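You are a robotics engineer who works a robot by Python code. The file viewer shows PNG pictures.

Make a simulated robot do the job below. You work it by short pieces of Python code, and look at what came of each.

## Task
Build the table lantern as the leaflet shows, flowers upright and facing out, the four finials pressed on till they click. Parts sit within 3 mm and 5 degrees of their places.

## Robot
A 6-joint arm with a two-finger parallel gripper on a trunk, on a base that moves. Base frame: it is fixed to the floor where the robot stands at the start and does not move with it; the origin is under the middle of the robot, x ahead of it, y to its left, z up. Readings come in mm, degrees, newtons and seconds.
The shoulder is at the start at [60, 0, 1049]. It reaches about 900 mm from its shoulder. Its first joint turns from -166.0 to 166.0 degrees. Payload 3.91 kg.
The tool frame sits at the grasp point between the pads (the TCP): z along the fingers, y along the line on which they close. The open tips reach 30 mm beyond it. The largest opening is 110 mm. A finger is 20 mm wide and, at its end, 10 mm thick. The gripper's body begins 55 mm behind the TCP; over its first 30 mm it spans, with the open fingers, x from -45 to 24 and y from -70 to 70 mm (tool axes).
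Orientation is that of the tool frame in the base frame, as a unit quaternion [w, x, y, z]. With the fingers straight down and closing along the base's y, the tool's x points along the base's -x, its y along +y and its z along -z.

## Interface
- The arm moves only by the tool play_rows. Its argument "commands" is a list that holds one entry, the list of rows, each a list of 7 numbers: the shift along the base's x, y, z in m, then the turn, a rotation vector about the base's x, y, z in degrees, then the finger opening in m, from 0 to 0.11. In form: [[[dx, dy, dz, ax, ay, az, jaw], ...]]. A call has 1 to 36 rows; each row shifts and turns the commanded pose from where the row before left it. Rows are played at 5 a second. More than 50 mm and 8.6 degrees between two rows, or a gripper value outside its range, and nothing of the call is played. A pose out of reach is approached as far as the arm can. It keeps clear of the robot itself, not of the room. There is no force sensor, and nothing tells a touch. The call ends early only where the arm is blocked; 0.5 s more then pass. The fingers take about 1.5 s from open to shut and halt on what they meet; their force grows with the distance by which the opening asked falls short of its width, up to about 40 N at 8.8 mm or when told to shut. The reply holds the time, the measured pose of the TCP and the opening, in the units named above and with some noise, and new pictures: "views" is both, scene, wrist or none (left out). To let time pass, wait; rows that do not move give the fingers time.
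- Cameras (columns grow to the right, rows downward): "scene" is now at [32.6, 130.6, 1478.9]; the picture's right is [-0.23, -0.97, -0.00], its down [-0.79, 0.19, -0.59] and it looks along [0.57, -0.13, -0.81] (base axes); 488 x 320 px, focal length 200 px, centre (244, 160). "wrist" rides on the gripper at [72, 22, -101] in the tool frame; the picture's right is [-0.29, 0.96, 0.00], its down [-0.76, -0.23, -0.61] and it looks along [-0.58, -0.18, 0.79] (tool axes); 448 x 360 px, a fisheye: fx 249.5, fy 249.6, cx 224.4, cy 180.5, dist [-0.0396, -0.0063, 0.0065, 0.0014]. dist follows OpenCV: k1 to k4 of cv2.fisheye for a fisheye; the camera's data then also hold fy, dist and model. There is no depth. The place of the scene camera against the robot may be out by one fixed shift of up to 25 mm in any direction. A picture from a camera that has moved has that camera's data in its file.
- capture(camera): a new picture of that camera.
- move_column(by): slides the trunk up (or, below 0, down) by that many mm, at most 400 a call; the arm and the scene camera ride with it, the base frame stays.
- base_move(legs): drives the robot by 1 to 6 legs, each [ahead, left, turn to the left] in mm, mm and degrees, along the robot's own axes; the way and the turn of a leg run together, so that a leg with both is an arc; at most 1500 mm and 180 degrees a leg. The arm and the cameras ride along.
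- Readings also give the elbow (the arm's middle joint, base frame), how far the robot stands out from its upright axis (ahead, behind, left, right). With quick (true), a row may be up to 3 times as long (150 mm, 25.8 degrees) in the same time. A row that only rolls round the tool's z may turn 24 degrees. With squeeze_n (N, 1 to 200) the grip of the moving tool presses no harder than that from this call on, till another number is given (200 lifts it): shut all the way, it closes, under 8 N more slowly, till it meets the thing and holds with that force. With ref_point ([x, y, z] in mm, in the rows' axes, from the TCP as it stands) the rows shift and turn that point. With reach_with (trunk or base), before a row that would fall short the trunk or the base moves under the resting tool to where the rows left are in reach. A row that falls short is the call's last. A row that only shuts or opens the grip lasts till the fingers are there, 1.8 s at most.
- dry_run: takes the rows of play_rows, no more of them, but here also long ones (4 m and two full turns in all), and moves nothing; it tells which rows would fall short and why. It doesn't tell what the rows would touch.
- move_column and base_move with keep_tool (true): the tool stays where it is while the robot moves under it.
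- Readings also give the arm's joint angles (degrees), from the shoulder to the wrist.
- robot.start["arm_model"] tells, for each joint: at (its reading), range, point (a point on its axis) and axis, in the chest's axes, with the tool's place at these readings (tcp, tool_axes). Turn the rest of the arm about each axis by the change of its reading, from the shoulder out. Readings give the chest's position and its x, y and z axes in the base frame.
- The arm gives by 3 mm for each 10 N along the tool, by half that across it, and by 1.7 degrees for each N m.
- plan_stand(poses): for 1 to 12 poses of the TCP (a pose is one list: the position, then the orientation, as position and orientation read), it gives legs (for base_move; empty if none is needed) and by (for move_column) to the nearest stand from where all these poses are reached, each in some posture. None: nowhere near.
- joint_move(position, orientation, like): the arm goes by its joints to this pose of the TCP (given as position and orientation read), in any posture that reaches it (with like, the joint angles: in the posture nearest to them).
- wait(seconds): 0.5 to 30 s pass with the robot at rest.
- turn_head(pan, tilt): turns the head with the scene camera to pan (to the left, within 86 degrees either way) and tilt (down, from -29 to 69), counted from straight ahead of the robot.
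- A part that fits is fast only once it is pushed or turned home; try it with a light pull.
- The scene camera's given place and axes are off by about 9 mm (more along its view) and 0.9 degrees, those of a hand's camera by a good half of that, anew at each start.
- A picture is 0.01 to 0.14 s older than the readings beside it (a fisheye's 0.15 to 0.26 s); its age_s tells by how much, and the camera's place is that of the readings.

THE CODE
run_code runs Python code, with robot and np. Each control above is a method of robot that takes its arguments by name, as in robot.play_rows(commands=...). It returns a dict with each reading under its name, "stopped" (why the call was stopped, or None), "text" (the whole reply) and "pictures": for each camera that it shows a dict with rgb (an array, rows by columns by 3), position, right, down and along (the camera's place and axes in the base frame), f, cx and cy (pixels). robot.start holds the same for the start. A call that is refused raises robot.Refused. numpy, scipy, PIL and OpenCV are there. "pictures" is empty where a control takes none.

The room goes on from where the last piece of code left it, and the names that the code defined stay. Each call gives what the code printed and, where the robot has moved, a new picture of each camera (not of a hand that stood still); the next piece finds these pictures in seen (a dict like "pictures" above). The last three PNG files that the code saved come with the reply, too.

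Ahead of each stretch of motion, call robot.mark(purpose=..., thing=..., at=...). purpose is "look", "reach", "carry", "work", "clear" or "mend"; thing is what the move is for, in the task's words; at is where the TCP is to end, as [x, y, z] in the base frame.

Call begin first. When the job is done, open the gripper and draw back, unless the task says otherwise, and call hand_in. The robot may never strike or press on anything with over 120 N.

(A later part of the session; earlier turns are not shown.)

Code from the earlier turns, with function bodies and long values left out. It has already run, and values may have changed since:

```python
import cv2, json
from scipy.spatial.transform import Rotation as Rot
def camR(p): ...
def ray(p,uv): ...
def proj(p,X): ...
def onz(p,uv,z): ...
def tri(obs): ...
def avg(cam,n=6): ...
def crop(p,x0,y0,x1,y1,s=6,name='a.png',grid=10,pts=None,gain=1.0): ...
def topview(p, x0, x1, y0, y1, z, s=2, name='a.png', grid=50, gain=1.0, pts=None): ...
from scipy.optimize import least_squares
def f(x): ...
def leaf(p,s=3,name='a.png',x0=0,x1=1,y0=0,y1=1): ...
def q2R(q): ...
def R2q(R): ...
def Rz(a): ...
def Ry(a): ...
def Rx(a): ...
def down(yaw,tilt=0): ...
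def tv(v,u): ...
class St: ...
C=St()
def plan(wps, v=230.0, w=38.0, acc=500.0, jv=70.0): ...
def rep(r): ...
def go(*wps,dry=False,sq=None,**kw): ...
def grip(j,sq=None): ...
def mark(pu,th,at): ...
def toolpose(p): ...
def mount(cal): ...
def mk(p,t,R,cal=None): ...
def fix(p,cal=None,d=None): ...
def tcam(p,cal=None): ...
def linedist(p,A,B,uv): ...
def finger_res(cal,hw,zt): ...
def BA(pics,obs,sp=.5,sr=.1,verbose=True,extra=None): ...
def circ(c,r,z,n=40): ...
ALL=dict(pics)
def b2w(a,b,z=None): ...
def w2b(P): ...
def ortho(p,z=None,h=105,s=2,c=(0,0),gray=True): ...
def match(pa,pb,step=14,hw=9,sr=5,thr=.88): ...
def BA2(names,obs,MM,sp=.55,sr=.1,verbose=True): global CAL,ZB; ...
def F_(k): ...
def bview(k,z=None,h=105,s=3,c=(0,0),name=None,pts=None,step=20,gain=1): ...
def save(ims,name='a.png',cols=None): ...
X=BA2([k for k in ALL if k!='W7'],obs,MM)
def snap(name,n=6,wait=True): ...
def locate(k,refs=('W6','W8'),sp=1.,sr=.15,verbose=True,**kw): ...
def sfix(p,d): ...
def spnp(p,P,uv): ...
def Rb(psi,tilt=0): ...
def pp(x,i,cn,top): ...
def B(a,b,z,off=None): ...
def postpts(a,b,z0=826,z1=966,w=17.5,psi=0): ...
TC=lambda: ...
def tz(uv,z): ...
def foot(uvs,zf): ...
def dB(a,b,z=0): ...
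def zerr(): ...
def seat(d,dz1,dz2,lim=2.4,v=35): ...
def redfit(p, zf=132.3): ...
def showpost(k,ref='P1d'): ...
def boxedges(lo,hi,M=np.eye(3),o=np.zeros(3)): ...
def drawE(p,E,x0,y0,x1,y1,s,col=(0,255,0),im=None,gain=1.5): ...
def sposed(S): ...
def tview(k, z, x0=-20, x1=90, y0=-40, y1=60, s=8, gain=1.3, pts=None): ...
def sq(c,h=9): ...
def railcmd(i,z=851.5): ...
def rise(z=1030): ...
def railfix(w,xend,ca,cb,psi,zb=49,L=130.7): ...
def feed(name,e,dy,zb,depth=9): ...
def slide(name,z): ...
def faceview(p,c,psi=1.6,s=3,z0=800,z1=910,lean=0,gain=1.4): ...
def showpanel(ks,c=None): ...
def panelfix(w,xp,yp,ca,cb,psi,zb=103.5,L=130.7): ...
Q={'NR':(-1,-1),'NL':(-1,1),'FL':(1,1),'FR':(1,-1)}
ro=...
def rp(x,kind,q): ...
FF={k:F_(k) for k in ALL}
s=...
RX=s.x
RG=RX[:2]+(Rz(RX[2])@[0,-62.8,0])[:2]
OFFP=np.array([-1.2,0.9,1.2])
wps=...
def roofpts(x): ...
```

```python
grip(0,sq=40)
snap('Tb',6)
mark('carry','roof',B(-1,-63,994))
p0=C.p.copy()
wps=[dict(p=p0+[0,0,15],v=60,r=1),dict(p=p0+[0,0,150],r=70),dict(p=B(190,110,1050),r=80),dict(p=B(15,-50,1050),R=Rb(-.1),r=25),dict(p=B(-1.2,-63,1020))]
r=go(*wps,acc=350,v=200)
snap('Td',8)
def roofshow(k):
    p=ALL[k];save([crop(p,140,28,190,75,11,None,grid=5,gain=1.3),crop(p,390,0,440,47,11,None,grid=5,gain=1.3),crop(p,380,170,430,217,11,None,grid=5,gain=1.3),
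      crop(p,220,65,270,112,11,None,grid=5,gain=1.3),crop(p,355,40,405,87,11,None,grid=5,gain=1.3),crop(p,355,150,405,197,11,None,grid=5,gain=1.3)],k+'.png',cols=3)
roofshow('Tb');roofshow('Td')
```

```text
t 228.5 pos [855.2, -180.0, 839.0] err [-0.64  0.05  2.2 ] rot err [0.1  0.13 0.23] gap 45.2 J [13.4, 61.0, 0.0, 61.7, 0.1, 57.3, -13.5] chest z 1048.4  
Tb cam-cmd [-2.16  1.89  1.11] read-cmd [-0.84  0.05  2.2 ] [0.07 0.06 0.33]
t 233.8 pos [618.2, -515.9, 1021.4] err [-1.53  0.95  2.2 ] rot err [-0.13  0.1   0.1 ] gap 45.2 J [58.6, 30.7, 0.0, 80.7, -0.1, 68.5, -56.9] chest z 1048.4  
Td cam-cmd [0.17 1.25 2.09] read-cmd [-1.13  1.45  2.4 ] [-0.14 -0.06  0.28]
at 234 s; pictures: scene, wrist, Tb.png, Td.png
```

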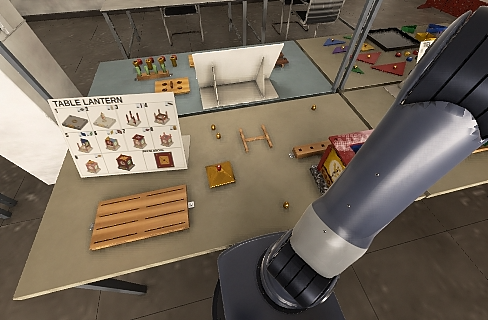

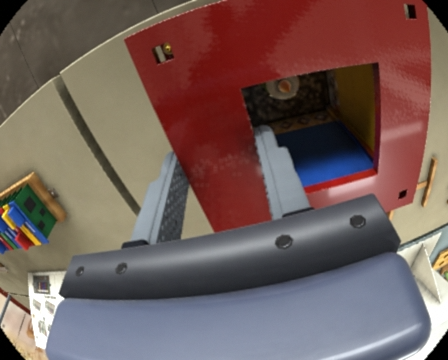

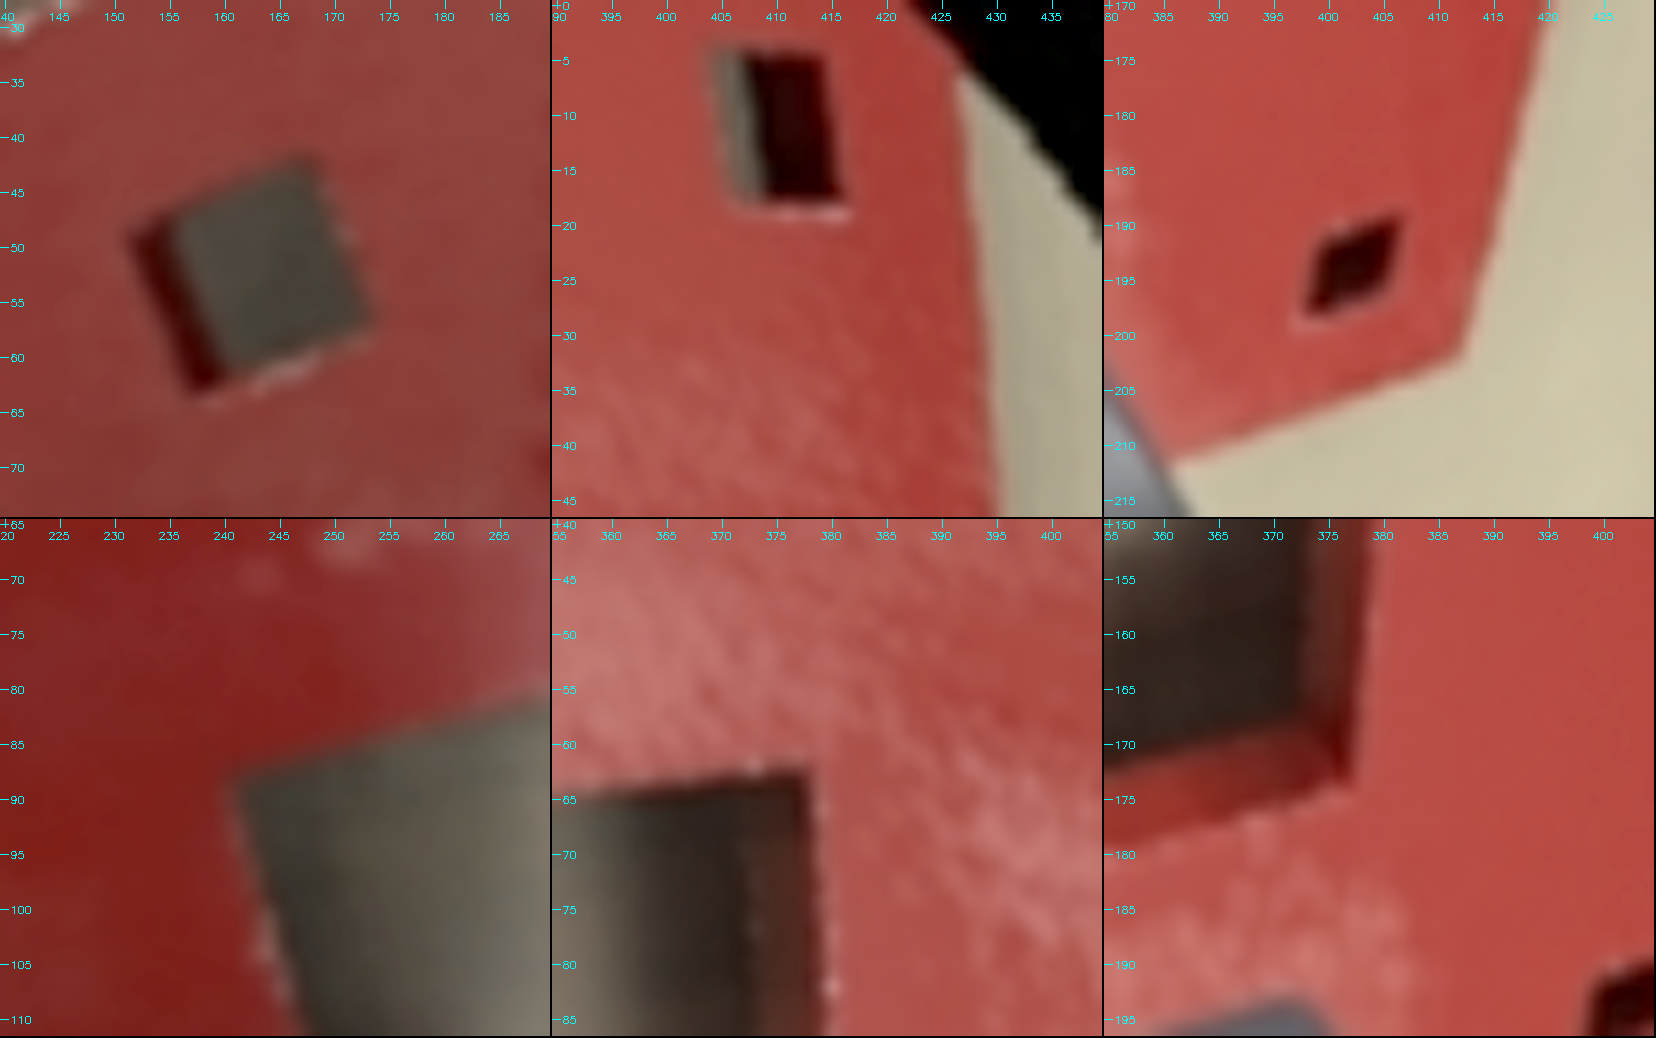

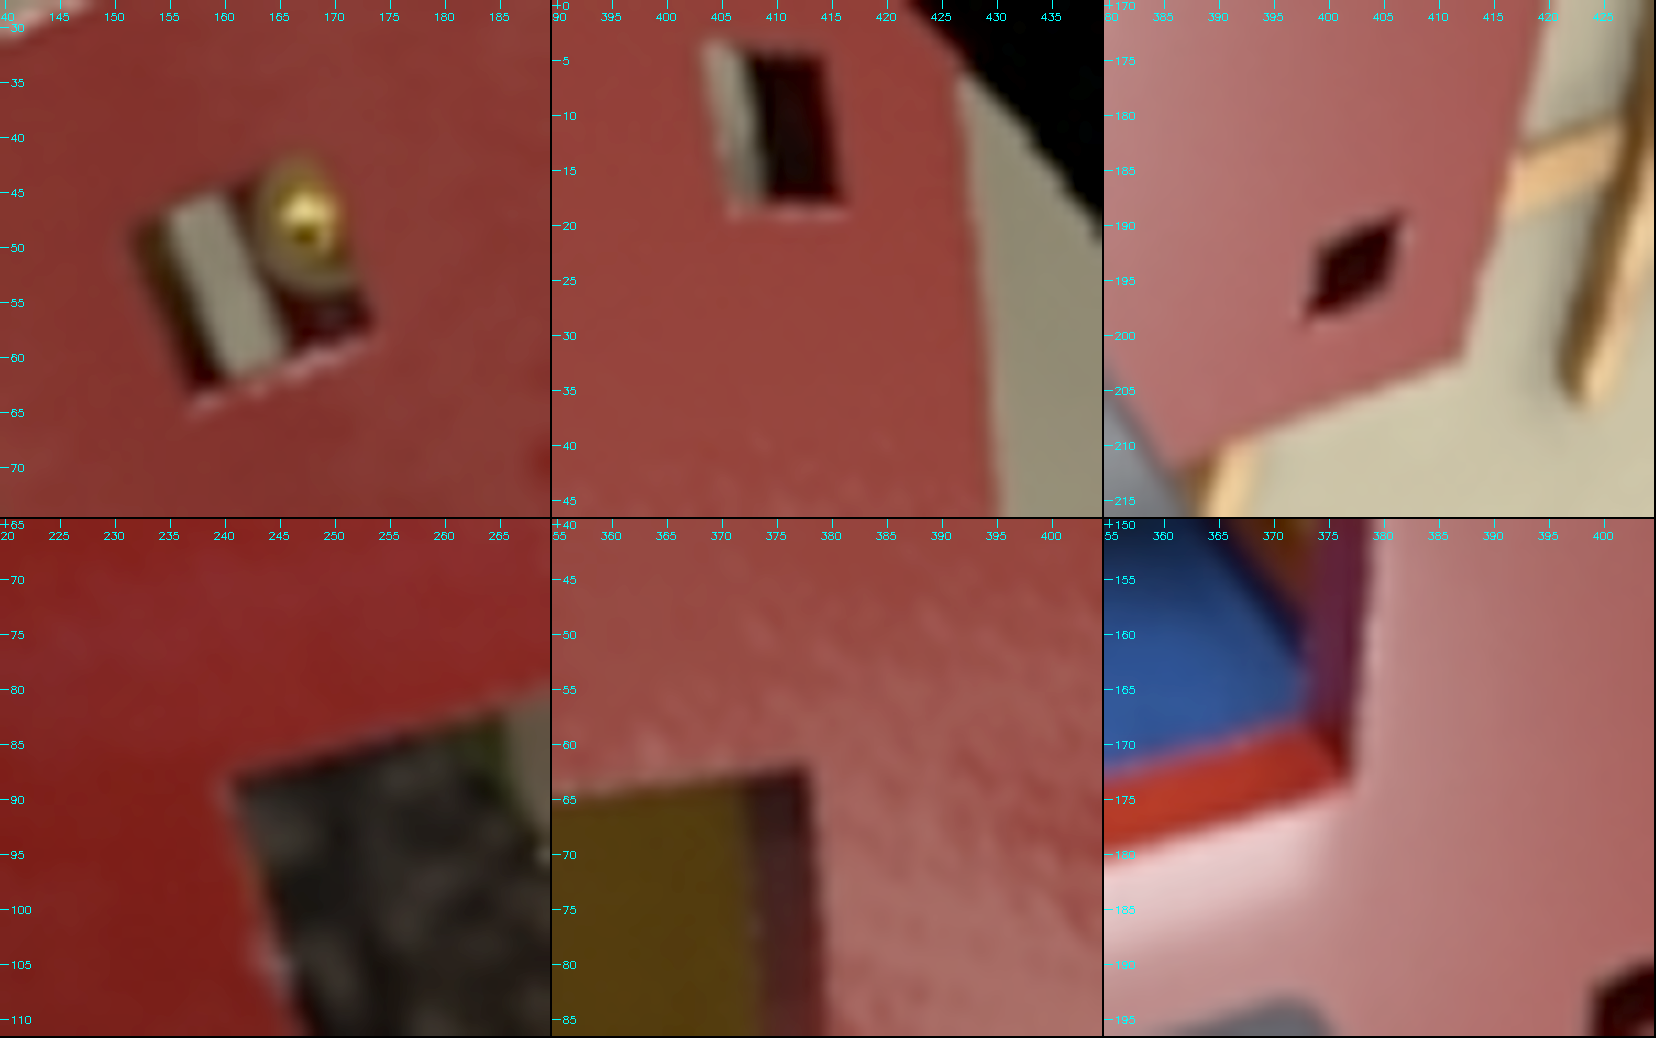

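```python
def rfit():
    def model(x):
        hh,ho,H=x[6:9]
        L=[(70+hh,-70-hh),(70+hh,-70+hh),(70-hh,-70+hh),(70-hh,-70-hh),(70+hh,70-hh),(70+hh,70+hh),(70-hh,70+hh),(70-hh,70-hh),(-70+hh,70-hh),(-70+hh,70+hh),(-70-hh,70+hh),(-70-hh,70-hh),(ho,-ho),(ho,ho),(-ho,ho),(-H,H)]
        return np.c_[L,np.zeros(len(L))]@Rot.from_rotvec(np.radians(x[3:6])).as_matrix().T+x[:3]
    uv=np.array([(151,48.5),(167.8,41.5),(174,57.5),(156.7,64.3),(403.3,3.3),(414,4.3),(416.3,18.3),(405.7,18.5),(399.3,191.5),(406.7,188.7),(405,196),(397.7,199),(240.2,88.3),(378,62),(377,174.3),(412.2,202.2)])
    s=least_squares(lambda x:(proj(TC(),model(x))-uv).ravel(),[0,63,19,0,0,0,4.3,40,86]);print(s.x,np.abs(s.fun).max());return s.x
RF=rfit()
w=F_('Td');print(w['t'],w2b(w['t']))
Rr=Rot.from_rotvec(np.radians(RF[3:6])).as_matrix()
for x,y in((70,-70),(70,70),(-70,70),(-70,-70)):
    P=w['t']+w['R']@(RF[:3]+Rr@[x,y,6]);print(w2b(P),P[2])
for z in(986,988):print('pin',w2b(onz(w,(167.2,48.2),z)))
print('flame',w2b(onz(w,(286.5,87.5),915)))
crop(w,235,55,385,195,7,'a.png',pts=proj(w,b2w([0,70,70,61,61],[0,70,0,61,0],np.array([915,966,966,828,828]))),gain=1.8);
```

```text
[-1.92 62.68 19.25  0.24  0.04  0.14  4.47 39.93 85.94] 0.5113979763222005
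[ 619.25 -515.5  1021.44] [ -0.27 -62.66]
[-68.53 -70.06] 996.6175943286562
[-68.55  69.94] 995.7268915401723
[71.45 69.96] 995.4924398932219
[ 71.47 -70.04] 996.3831426817057
pin [-69.23 -70.9 ]
pin [-69.31 -70.42]
flame [-2.95 -1.89]
at 234 s; pictures: a.png
```

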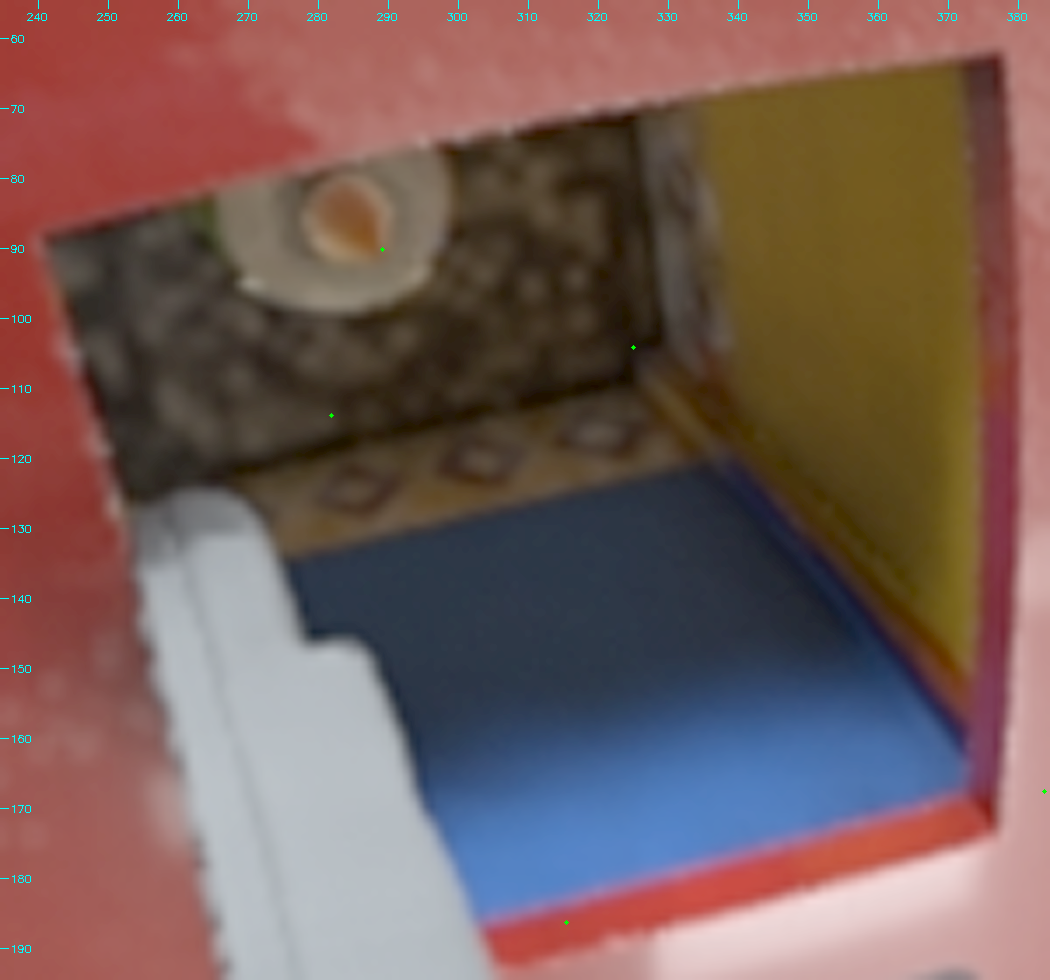

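```python
z0e=zerr()
ok=seat(np.array([-0.9,-0.3]),19,29.6,lim=z0e+1.5,v=30)
snap('Te',6)
crop(ALL['Te'],100,0,448,220,4,'a.png',gain=1.2);
```

```text
t 235.3 pos [618.1, -516.4, 1001.1] err [-0.82  0.95  0.9 ] rot err [-0.01  0.11  0.1 ] gap 45.2 J [58.6, 32.1, 0.0, 82.3, -0.2, 65.5, -56.9] chest z 1048.4  
t 236.2 pos [618.0, -516.1, 995.2] err [-0.92  1.25  5.6 ] rot err [0.   0.   0.21] gap 45.2 J [58.7, 32.8, 0.0, 82.6, 0.0, 64.7, -57.1] chest z 1048.6  
Te cam-cmd [-1.2   2.85  5.59] read-cmd [-0.82  1.25  5.6 ] [-0.    0.16  0.18]
at 237 s; pictures: scene, wrist, a.png
```

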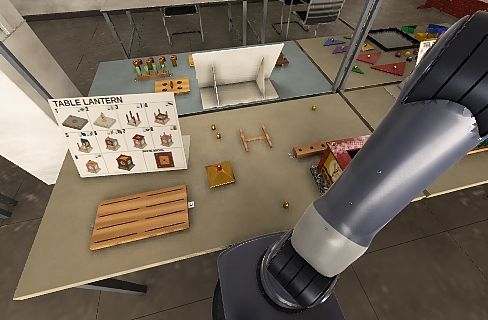

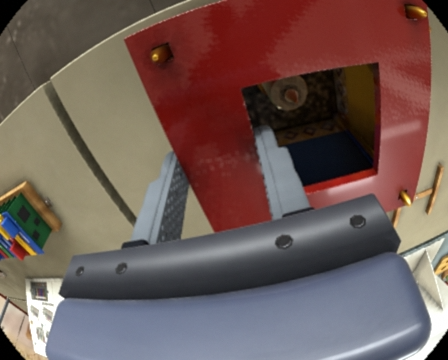

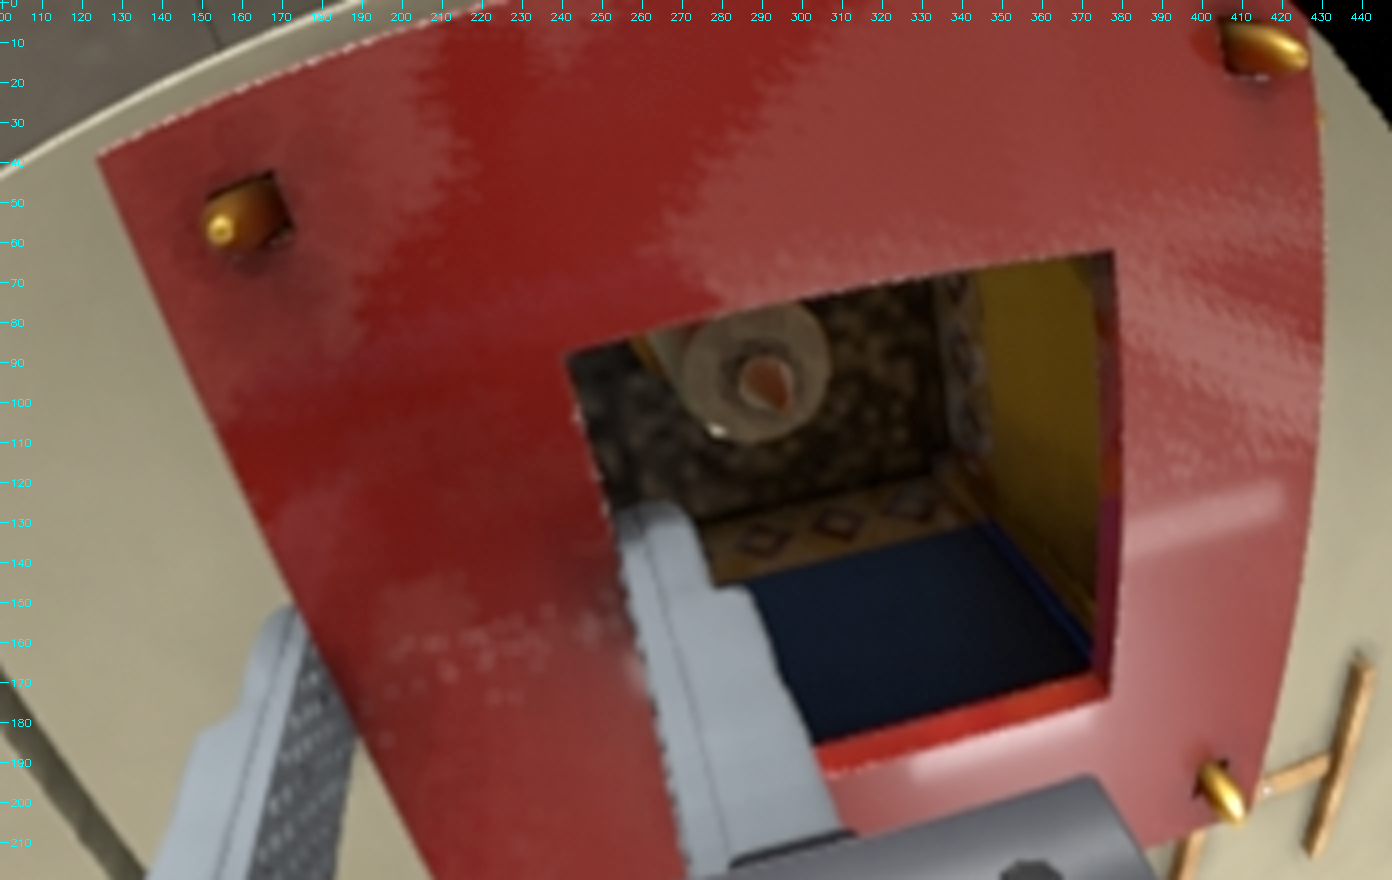

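```python
w=F_('Te')
for uv in((154.5,56.7),(426,14.5),(410.5,205)): print([w2b(onz(w,uv,z)).round(1).tolist() for z in(986,988,990)])
F1=w2b(X['fin1']);print(F1)
mark('clear','roof',[C.p[0],C.p[1],1050])
grip(62)
mark('reach','finial',B(*F1,833))
wps=[dict(p=[C.p[0],C.p[1],1058],r=25),dict(p=B(-10,160,1055),R=Rb(12),j=45,r=60),dict(p=B(*F1,975),R=Rb(20),j=34,r=60),dict(p=B(*F1,872))]
go(*wps,dict(p=B(*F1,832)),dry=True)
r=go(*wps)
snap('F1a',8)
crop(ALL['F1a'],170,70,270,170,10,'a.png',grid=5);
```

```text
[[-70.0, -70.8], [-70.1, -70.2], [-70.2, -69.6]]
[[-68.8, 74.6], [-68.9, 72.6], [-69.1, 70.6]]
[[74.9, 74.5], [72.2, 72.5], [69.5, 70.5]]
[-37.14 243.37]
t 237.3 pos [618.9, -516.2, 992.0] err [-0.02  1.15  2.4 ] rot err [0.11 0.01 0.21] gap 61.9 J [58.8, 33.0, 0.0, 82.9, 0.0, 64.2, -57.2] chest z 1048.3  
14 rows; every row is in reach
t 241.0 pos [513.0, -226.1, 872.8] err [-0.56  1.13  1.6 ] rot err [-0.11 -0.03  0.28] gap 33.6 J [22.3, 23.2, 0.0, 131.6, 0.0, 25.2, -40.8] chest z 1048.4  
F1a cam-cmd [0.34 1.22 1.65] read-cmd [-0.66  1.13  1.6 ] [-0.07  0.02  0.29]
at 242 s; pictures: scene, wrist, a.png
```

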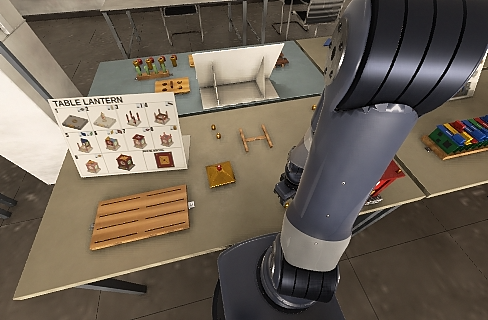

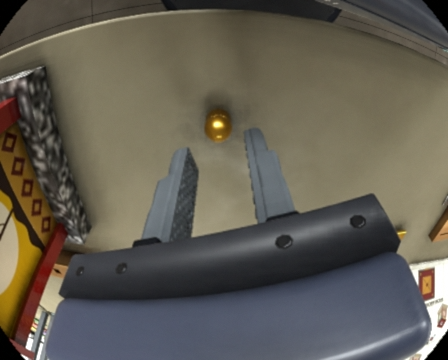

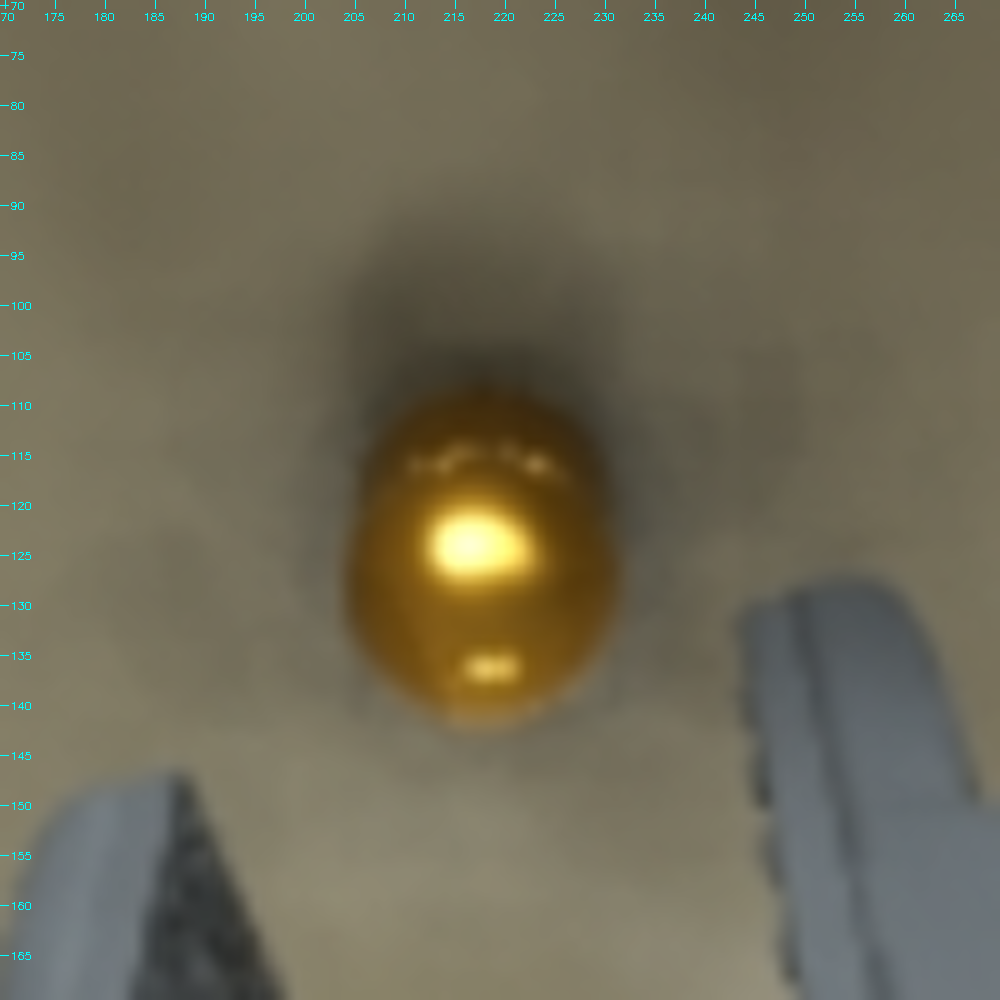

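```python
FF={k:F_(k) for k in ALL}
def profview(p,c,s=14,z0=792,z1=830,h=18):
    d=np.r_[c[:2],0]-np.r_[p['position'][:2],0];d/=np.linalg.norm(d);n=np.array([d[1],-d[0],0])
    us=np.arange(-h,h,1/s);zs=np.arange(z1,z0,-1/s);U_,Z_=np.meshgrid(us,zs);Pw=np.r_[c[:2],0]+U_[...,None]*n;Pw[...,2]=Z_
    uv=proj(p,Pw).astype(np.float32);im=cv2.remap(p['rgb'],uv[...,0],uv[...,1],cv2.INTER_CUBIC);im=(255*(im/255.)**(1/1.3)).astype(np.uint8)
    for z in range(int(z0//5*5),int(z1),5): cv2.putText(im,'- '+str(z),(0,int((z1-z)*s)+4),0,.35,(0,255,255),1)
    for u in(-10,0,10): cv2.line(im,(int((u+h)*s),0),(int((u+h)*s),10),(0,255,255),1)
    return im
prof=[(9,0),(9,4),(9,8),(9.7,12),(9.3,15),(7.5,18),(4,21),(2,24)]
def finpts(c,z0=798,n=16): return np.vstack([circ(c,r_,z0+z,n) for r_,z in prof])
w=FF['F1a'];print(onz(w,(218,108),798),onz(w,(218,128),810),onz(w,(218,128),812),onz(w,(218,138),821),w['t'])
c=onz(w,(218,128),811)
ims=[]
for k in('F1a','R3g','Yg','W6','P1e','W0'):
    uv=proj(FF[k],np.r_[c[:2],810]).round().astype(int);x0=max(0,min(uv[0]-22,448-44));y0=max(0,uv[1]-22)
    ims.append(crop(FF[k],x0,y0,x0+44,y0+44,11,None,grid=5,pts=proj(FF[k],finpts(c)),gain=1.3))
save(ims,cols=3)
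```

```text
[ 502.99 -230.91  798.  ] [ 513.66 -227.7   810.  ] [ 512.74 -227.93  812.  ] [ 516.01 -226.88  821.  ] [ 513.4  -226.05  872.83]
at 242 s; pictures: a.png
```

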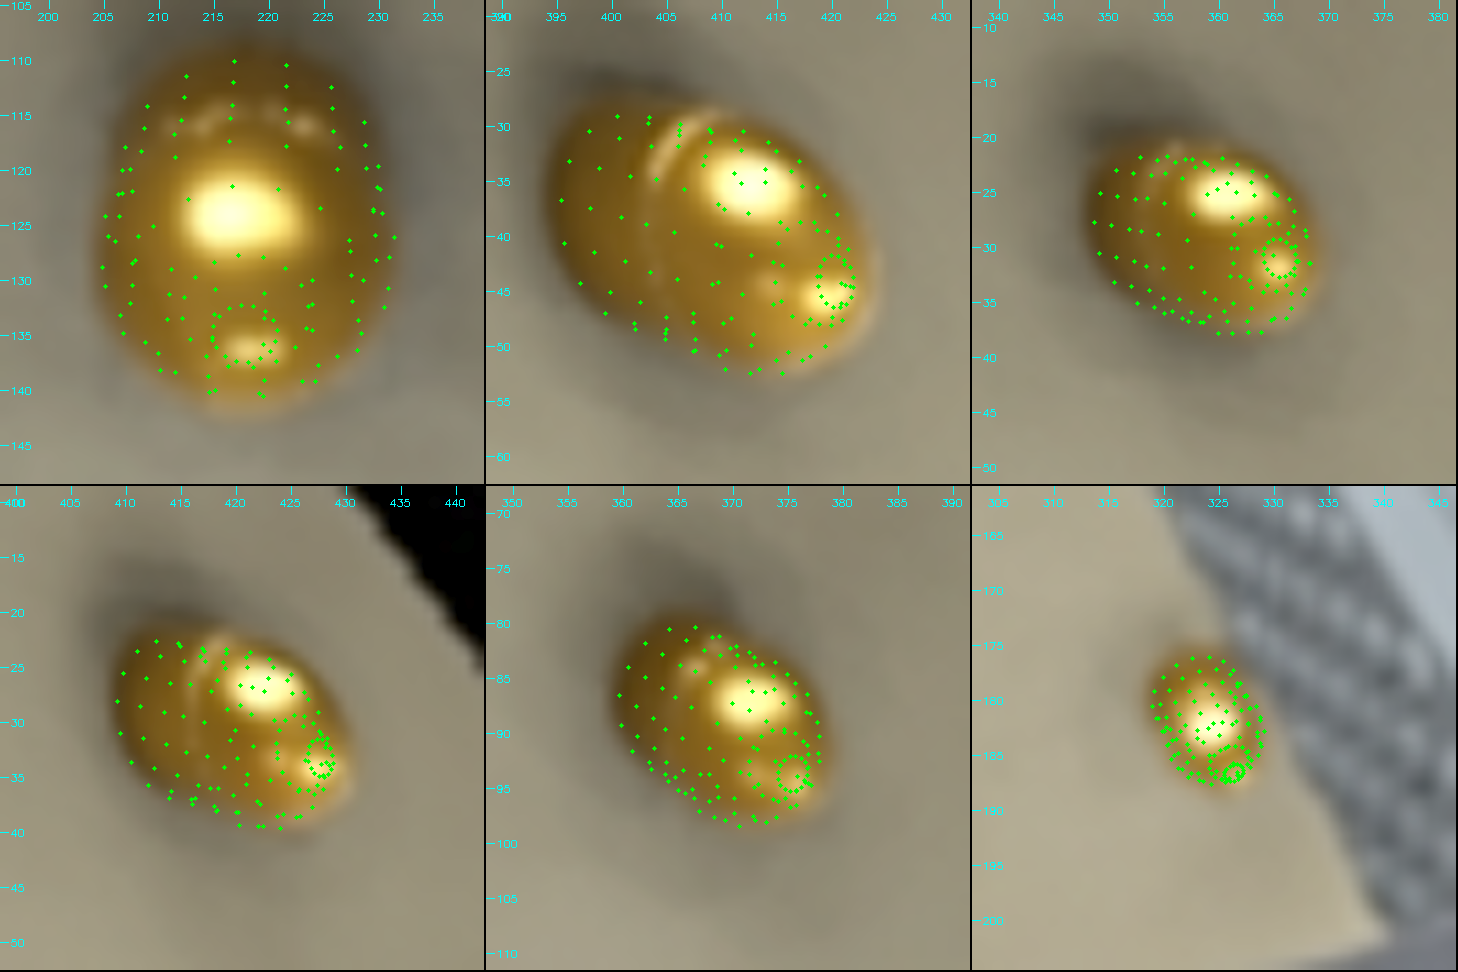

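```python
prof=[(10,0),(10,6),(10,12),(9,16.5),(7,19.5),(3.5,22),(3,25)]
d=np.r_[512.9,-227.7]-w['t'][:2]
p0=C.p+np.r_[d,0]
go(dict(p=[p0[0],p0[1],855],r=8),dict(p=[p0[0],p0[1],830.6],j=30,v=70))
snap('F1b',5)
grip(0,sq=40)
snap('F1c',6)
def tfin(x,y,zb,tilt=0,n=20):
    P=finpts((0,0),0,n);P[:,2]*=-1
    return P@Ry(tilt).T+[x,y,zb]
def showfin(ks,x,y,zb,tilt=0,box=(185,120,250,200)):
    save([crop(ALL[k],*box,9,None,grid=5,gain=1.4,pts=(proj(TC(),tfin(x,y,zb,tilt)) if i==len(ks) else None)) for i,k in enumerate(list(ks)+[ks[-1]])])
showfin(['F1b','F1c'],0,-.3,34.2)
```

```text
t 242.9 pos [511.8, -227.7, 832.0] err [-1.26  1.18  1.4 ] rot err [-0.14  0.08  0.28] gap 30.0 J [22.6, 33.2, 0.0, 132.0, -0.2, 14.8, -41.0] chest z 1048.4  
F1b cam-cmd [-0.05  2.41  0.87] read-cmd [-1.36  1.18  1.5 ] [-0.08  0.08  0.26]
t 244.2 pos [511.8, -227.2, 830.7] err [-1.26  1.68  0.1 ] rot err [-0.14  0.08  0.28] gap 18.9 J [22.5, 33.0, 0.0, 132.0, -0.2, 15.1, -40.9] chest z 1048.4  
F1c cam-cmd [-1.73  1.97  1.48] read-cmd [-1.16  1.68  0.1 ] [-0.06  0.23  0.28]
at 245 s; pictures: scene, wrist, a.png
```

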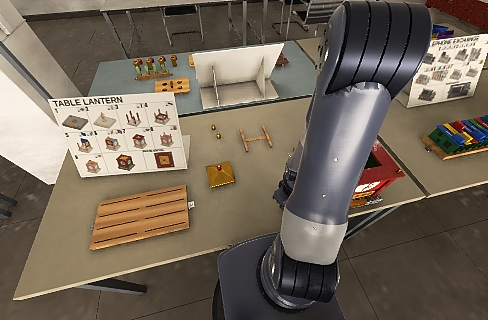

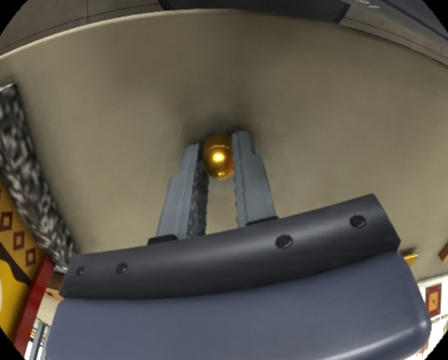

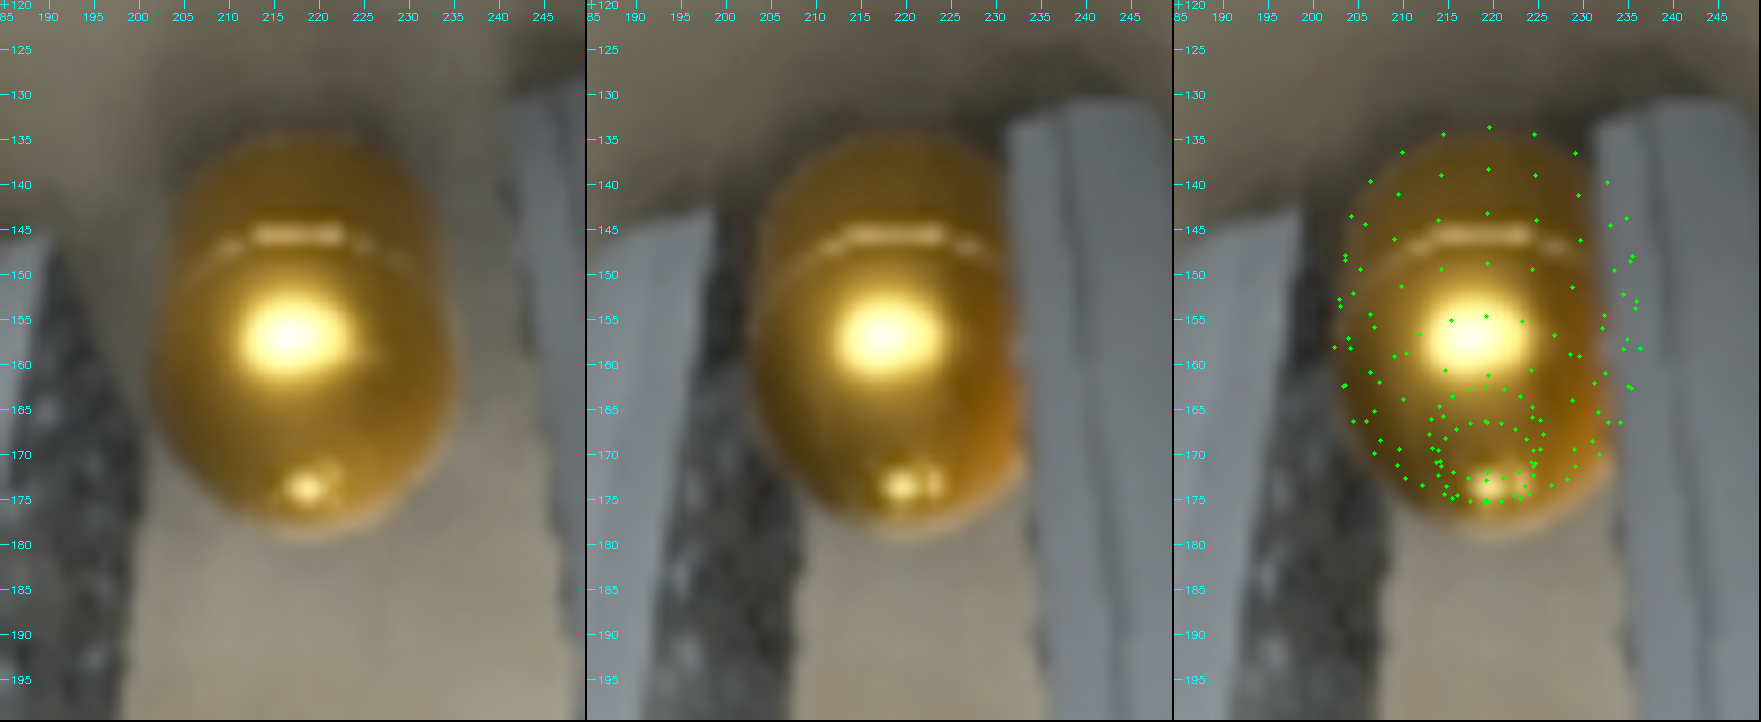

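```python
OFF=np.array([-0.7,1.1,1.5])
mark('carry','finial',B(-70,-70,1010))
p0=C.p.copy()
r=go(dict(p=p0+[0,0,170],r=70),dict(p=B(-45,130,1070),R=Rb(8),r=70),dict(p=B(-68,-45,1075),R=Rb(0),r=20),dict(p=B(-69.7,-70,1056)))
snap('F1d',8);w=F_('F1d')
def roofmodel(): return np.array([b2w(Q[q][0]*h,Q[q][1]*h,z) for q in Q for h,z in((86,976),(40,976),(70,990))])
crop(w,170,40,448,230,5,'a.png',pts=proj(w,roofmodel()),gain=1.2)
save([crop(w,190,85,250,185,9,None,grid=5,pts=proj(w,roofmodel()),gain=1.3),crop(ALL['F1c'],190,85,250,185,9,None,grid=5,gain=1.3)],'b.png');print(w2b(w['t']),w['t'])
```

```text
t 248.0 pos [553.7, -540.5, 1056.0] err [-0.43 -0.62  1.5 ] rot err [ 0.1   0.13 -0.  ] gap 18.9 J [66.7, 24.8, 0.0, 82.8, 0.0, 72.5, -65.0] chest z 1048.7  
F1d cam-cmd [0.84 0.74 0.55] read-cmd [ 0.47 -0.22  0.6 ] [0.13 0.18 0.01]
[-68.58 -71.13] [ 554.78 -539.62 1055.07]
at 248 s; pictures: scene, wrist, a.png, b.png
```

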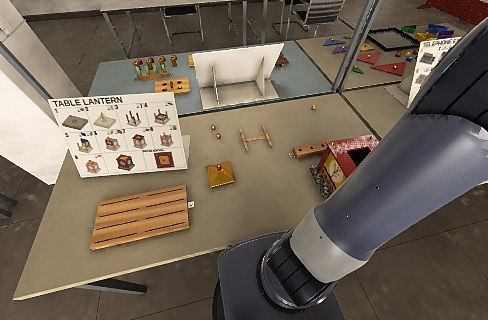

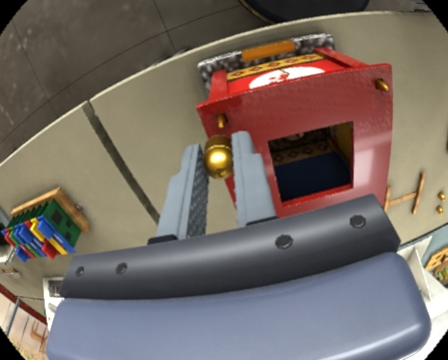

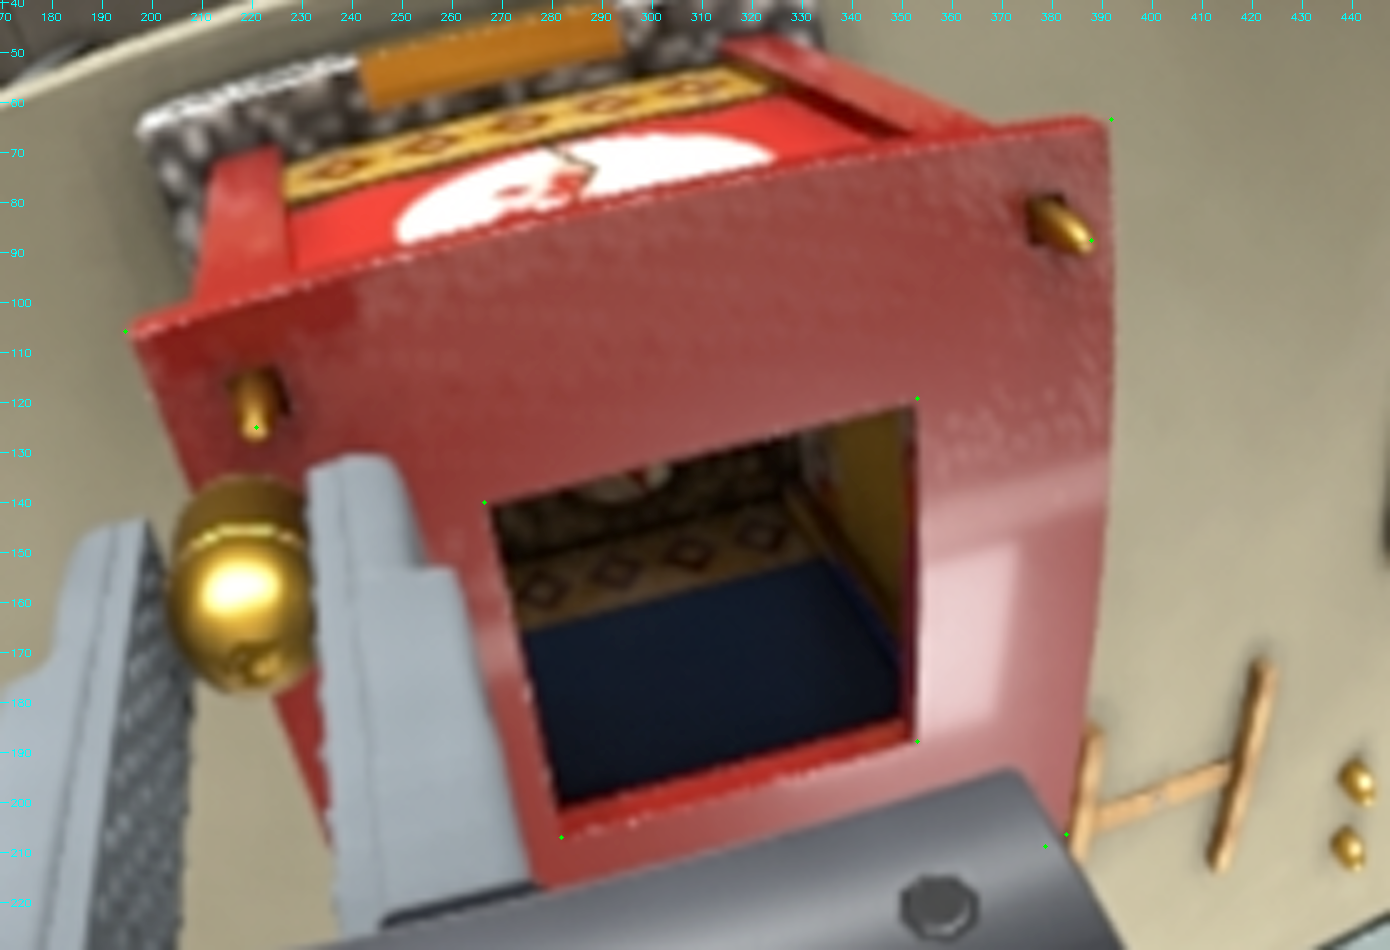

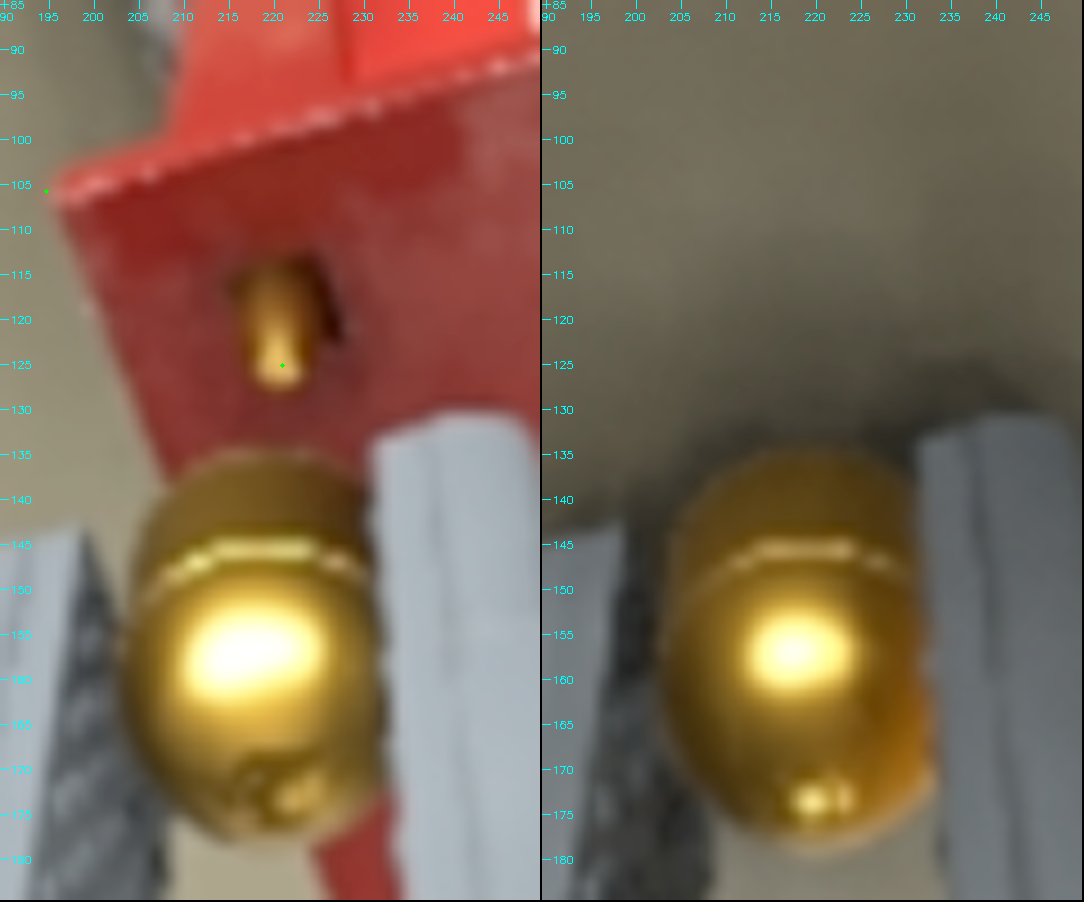

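```python
def fin_corr(w,uv,ft,zp=990):
    pin=onz(w,uv,zp);f_=w['t']+w['R']@ft;e=w2b(pin)-w2b(f_);print('pin',w2b(pin),'finial',w2b(f_),f_[2],'corr',e);return e,f_[2]
e,zf=fin_corr(w,(220.5,125.8),np.array([-.3,-.3,33.7]))
p0=C.p+dB(*e);ZS=C.p[2]-(zf-976)   # commanded z at which the finial would just sit on the roof
go(dict(p=[p0[0],p0[1],ZS+22],v=80,r=0),dict(p=[p0[0],p0[1],ZS+7],v=30))
snap('F1e',5)
def showk(ks,box=(180,100,300,200),s=5,name='a.png',cols=None): save([crop(ALL[k],*box,s,None,grid=5 if s>6 else 10,gain=1.3) for k in ks],name,cols)
showk(['F1d','F1e']);print(ZS)
```

```text
pin [-69.53 -70.45] finial [-68.35 -71.34] 1021.3733582758425 corr [-1.18  0.89]
t 250.4 pos [552.9, -538.4, 1017.2] err [0.12 0.89 1.07] rot err [ 0.1   0.13 -0.  ] gap 18.9 J [66.9, 27.2, 0.0, 86.5, 0.0, 66.4, -65.2] chest z 1048.7  
F1e cam-cmd [-1.1  -0.39  1.63] read-cmd [0.12 0.89 1.17] [ 0.14  0.18 -0.02]
1009.1266417241575
at 251 s; pictures: scene, wrist, a.png
```

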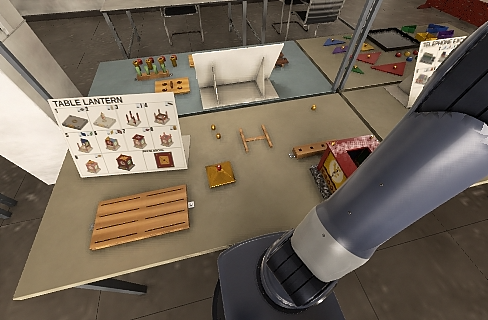

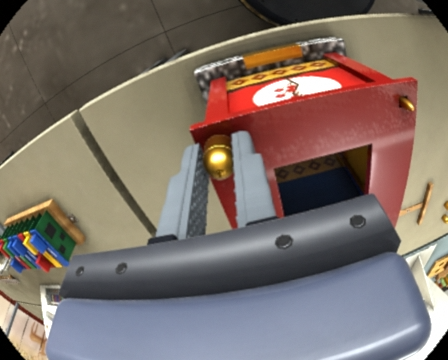

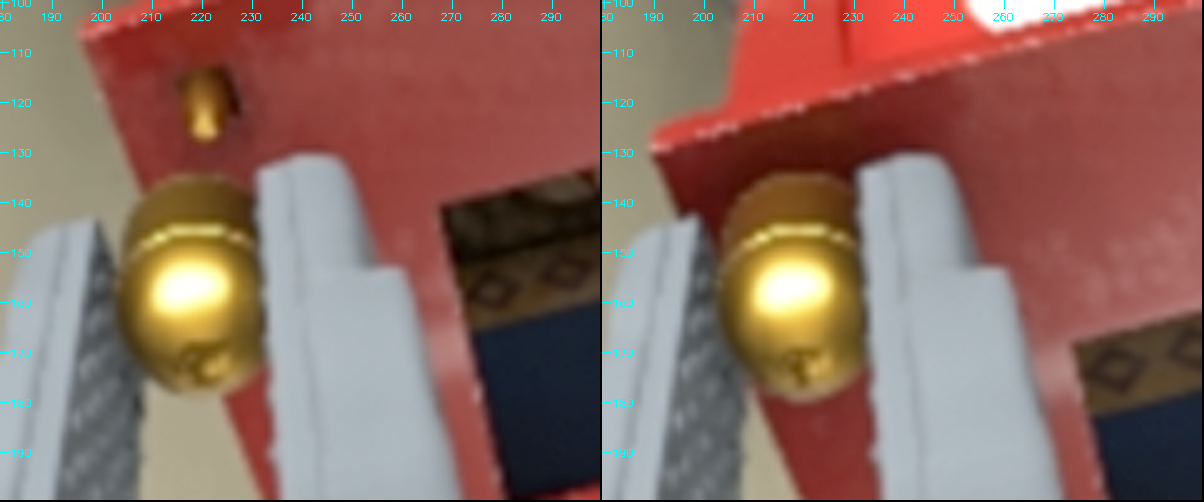

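```python
mark('work','finial',[C.p[0],C.p[1],1009.7])
go(dict(p=[C.p[0],C.p[1],ZS-1.5],v=25));snap('F1f',6)
go(dict(p=[C.p[0],C.p[1],ZS-8],v=20));snap('F1g',6)
showk(['F1e','F1f','F1g'],box=(180,115,250,185),s=8)
crop(ALL['F1g'],170,40,448,230,5,'b.png',pts=proj(F_('F1g'),roofmodel()),gain=1.2);
```

```text
t 251.6 pos [551.6, -538.6, 1011.6] err [-1.18  0.69  3.97] rot err [ 0.13 -0.1  -0.  ] gap 18.9 J [66.9, 27.6, 0.0, 87.4, 0.1, 65.0, -65.2] chest z 1048.8  
F1f cam-cmd [-1.    0.45  3.14] read-cmd [-1.18  0.69  3.97] [-0.04 -0.05  0.02]
t 252.8 pos [552.1, -538.9, 1011.5] err [-0.68  0.39 10.37] rot err [ 0.01 -0.11 -0.  ] gap 18.9 J [66.9, 27.8, 0.0, 87.2, 0.1, 64.9, -65.2] chest z 1049.0  
F1g cam-cmd [-0.47  0.13  9.57] read-cmd [-0.48  0.09  8.87] [-0.11 -0.07  0.02]
at 253 s; pictures: scene, wrist, a.png, b.png
```

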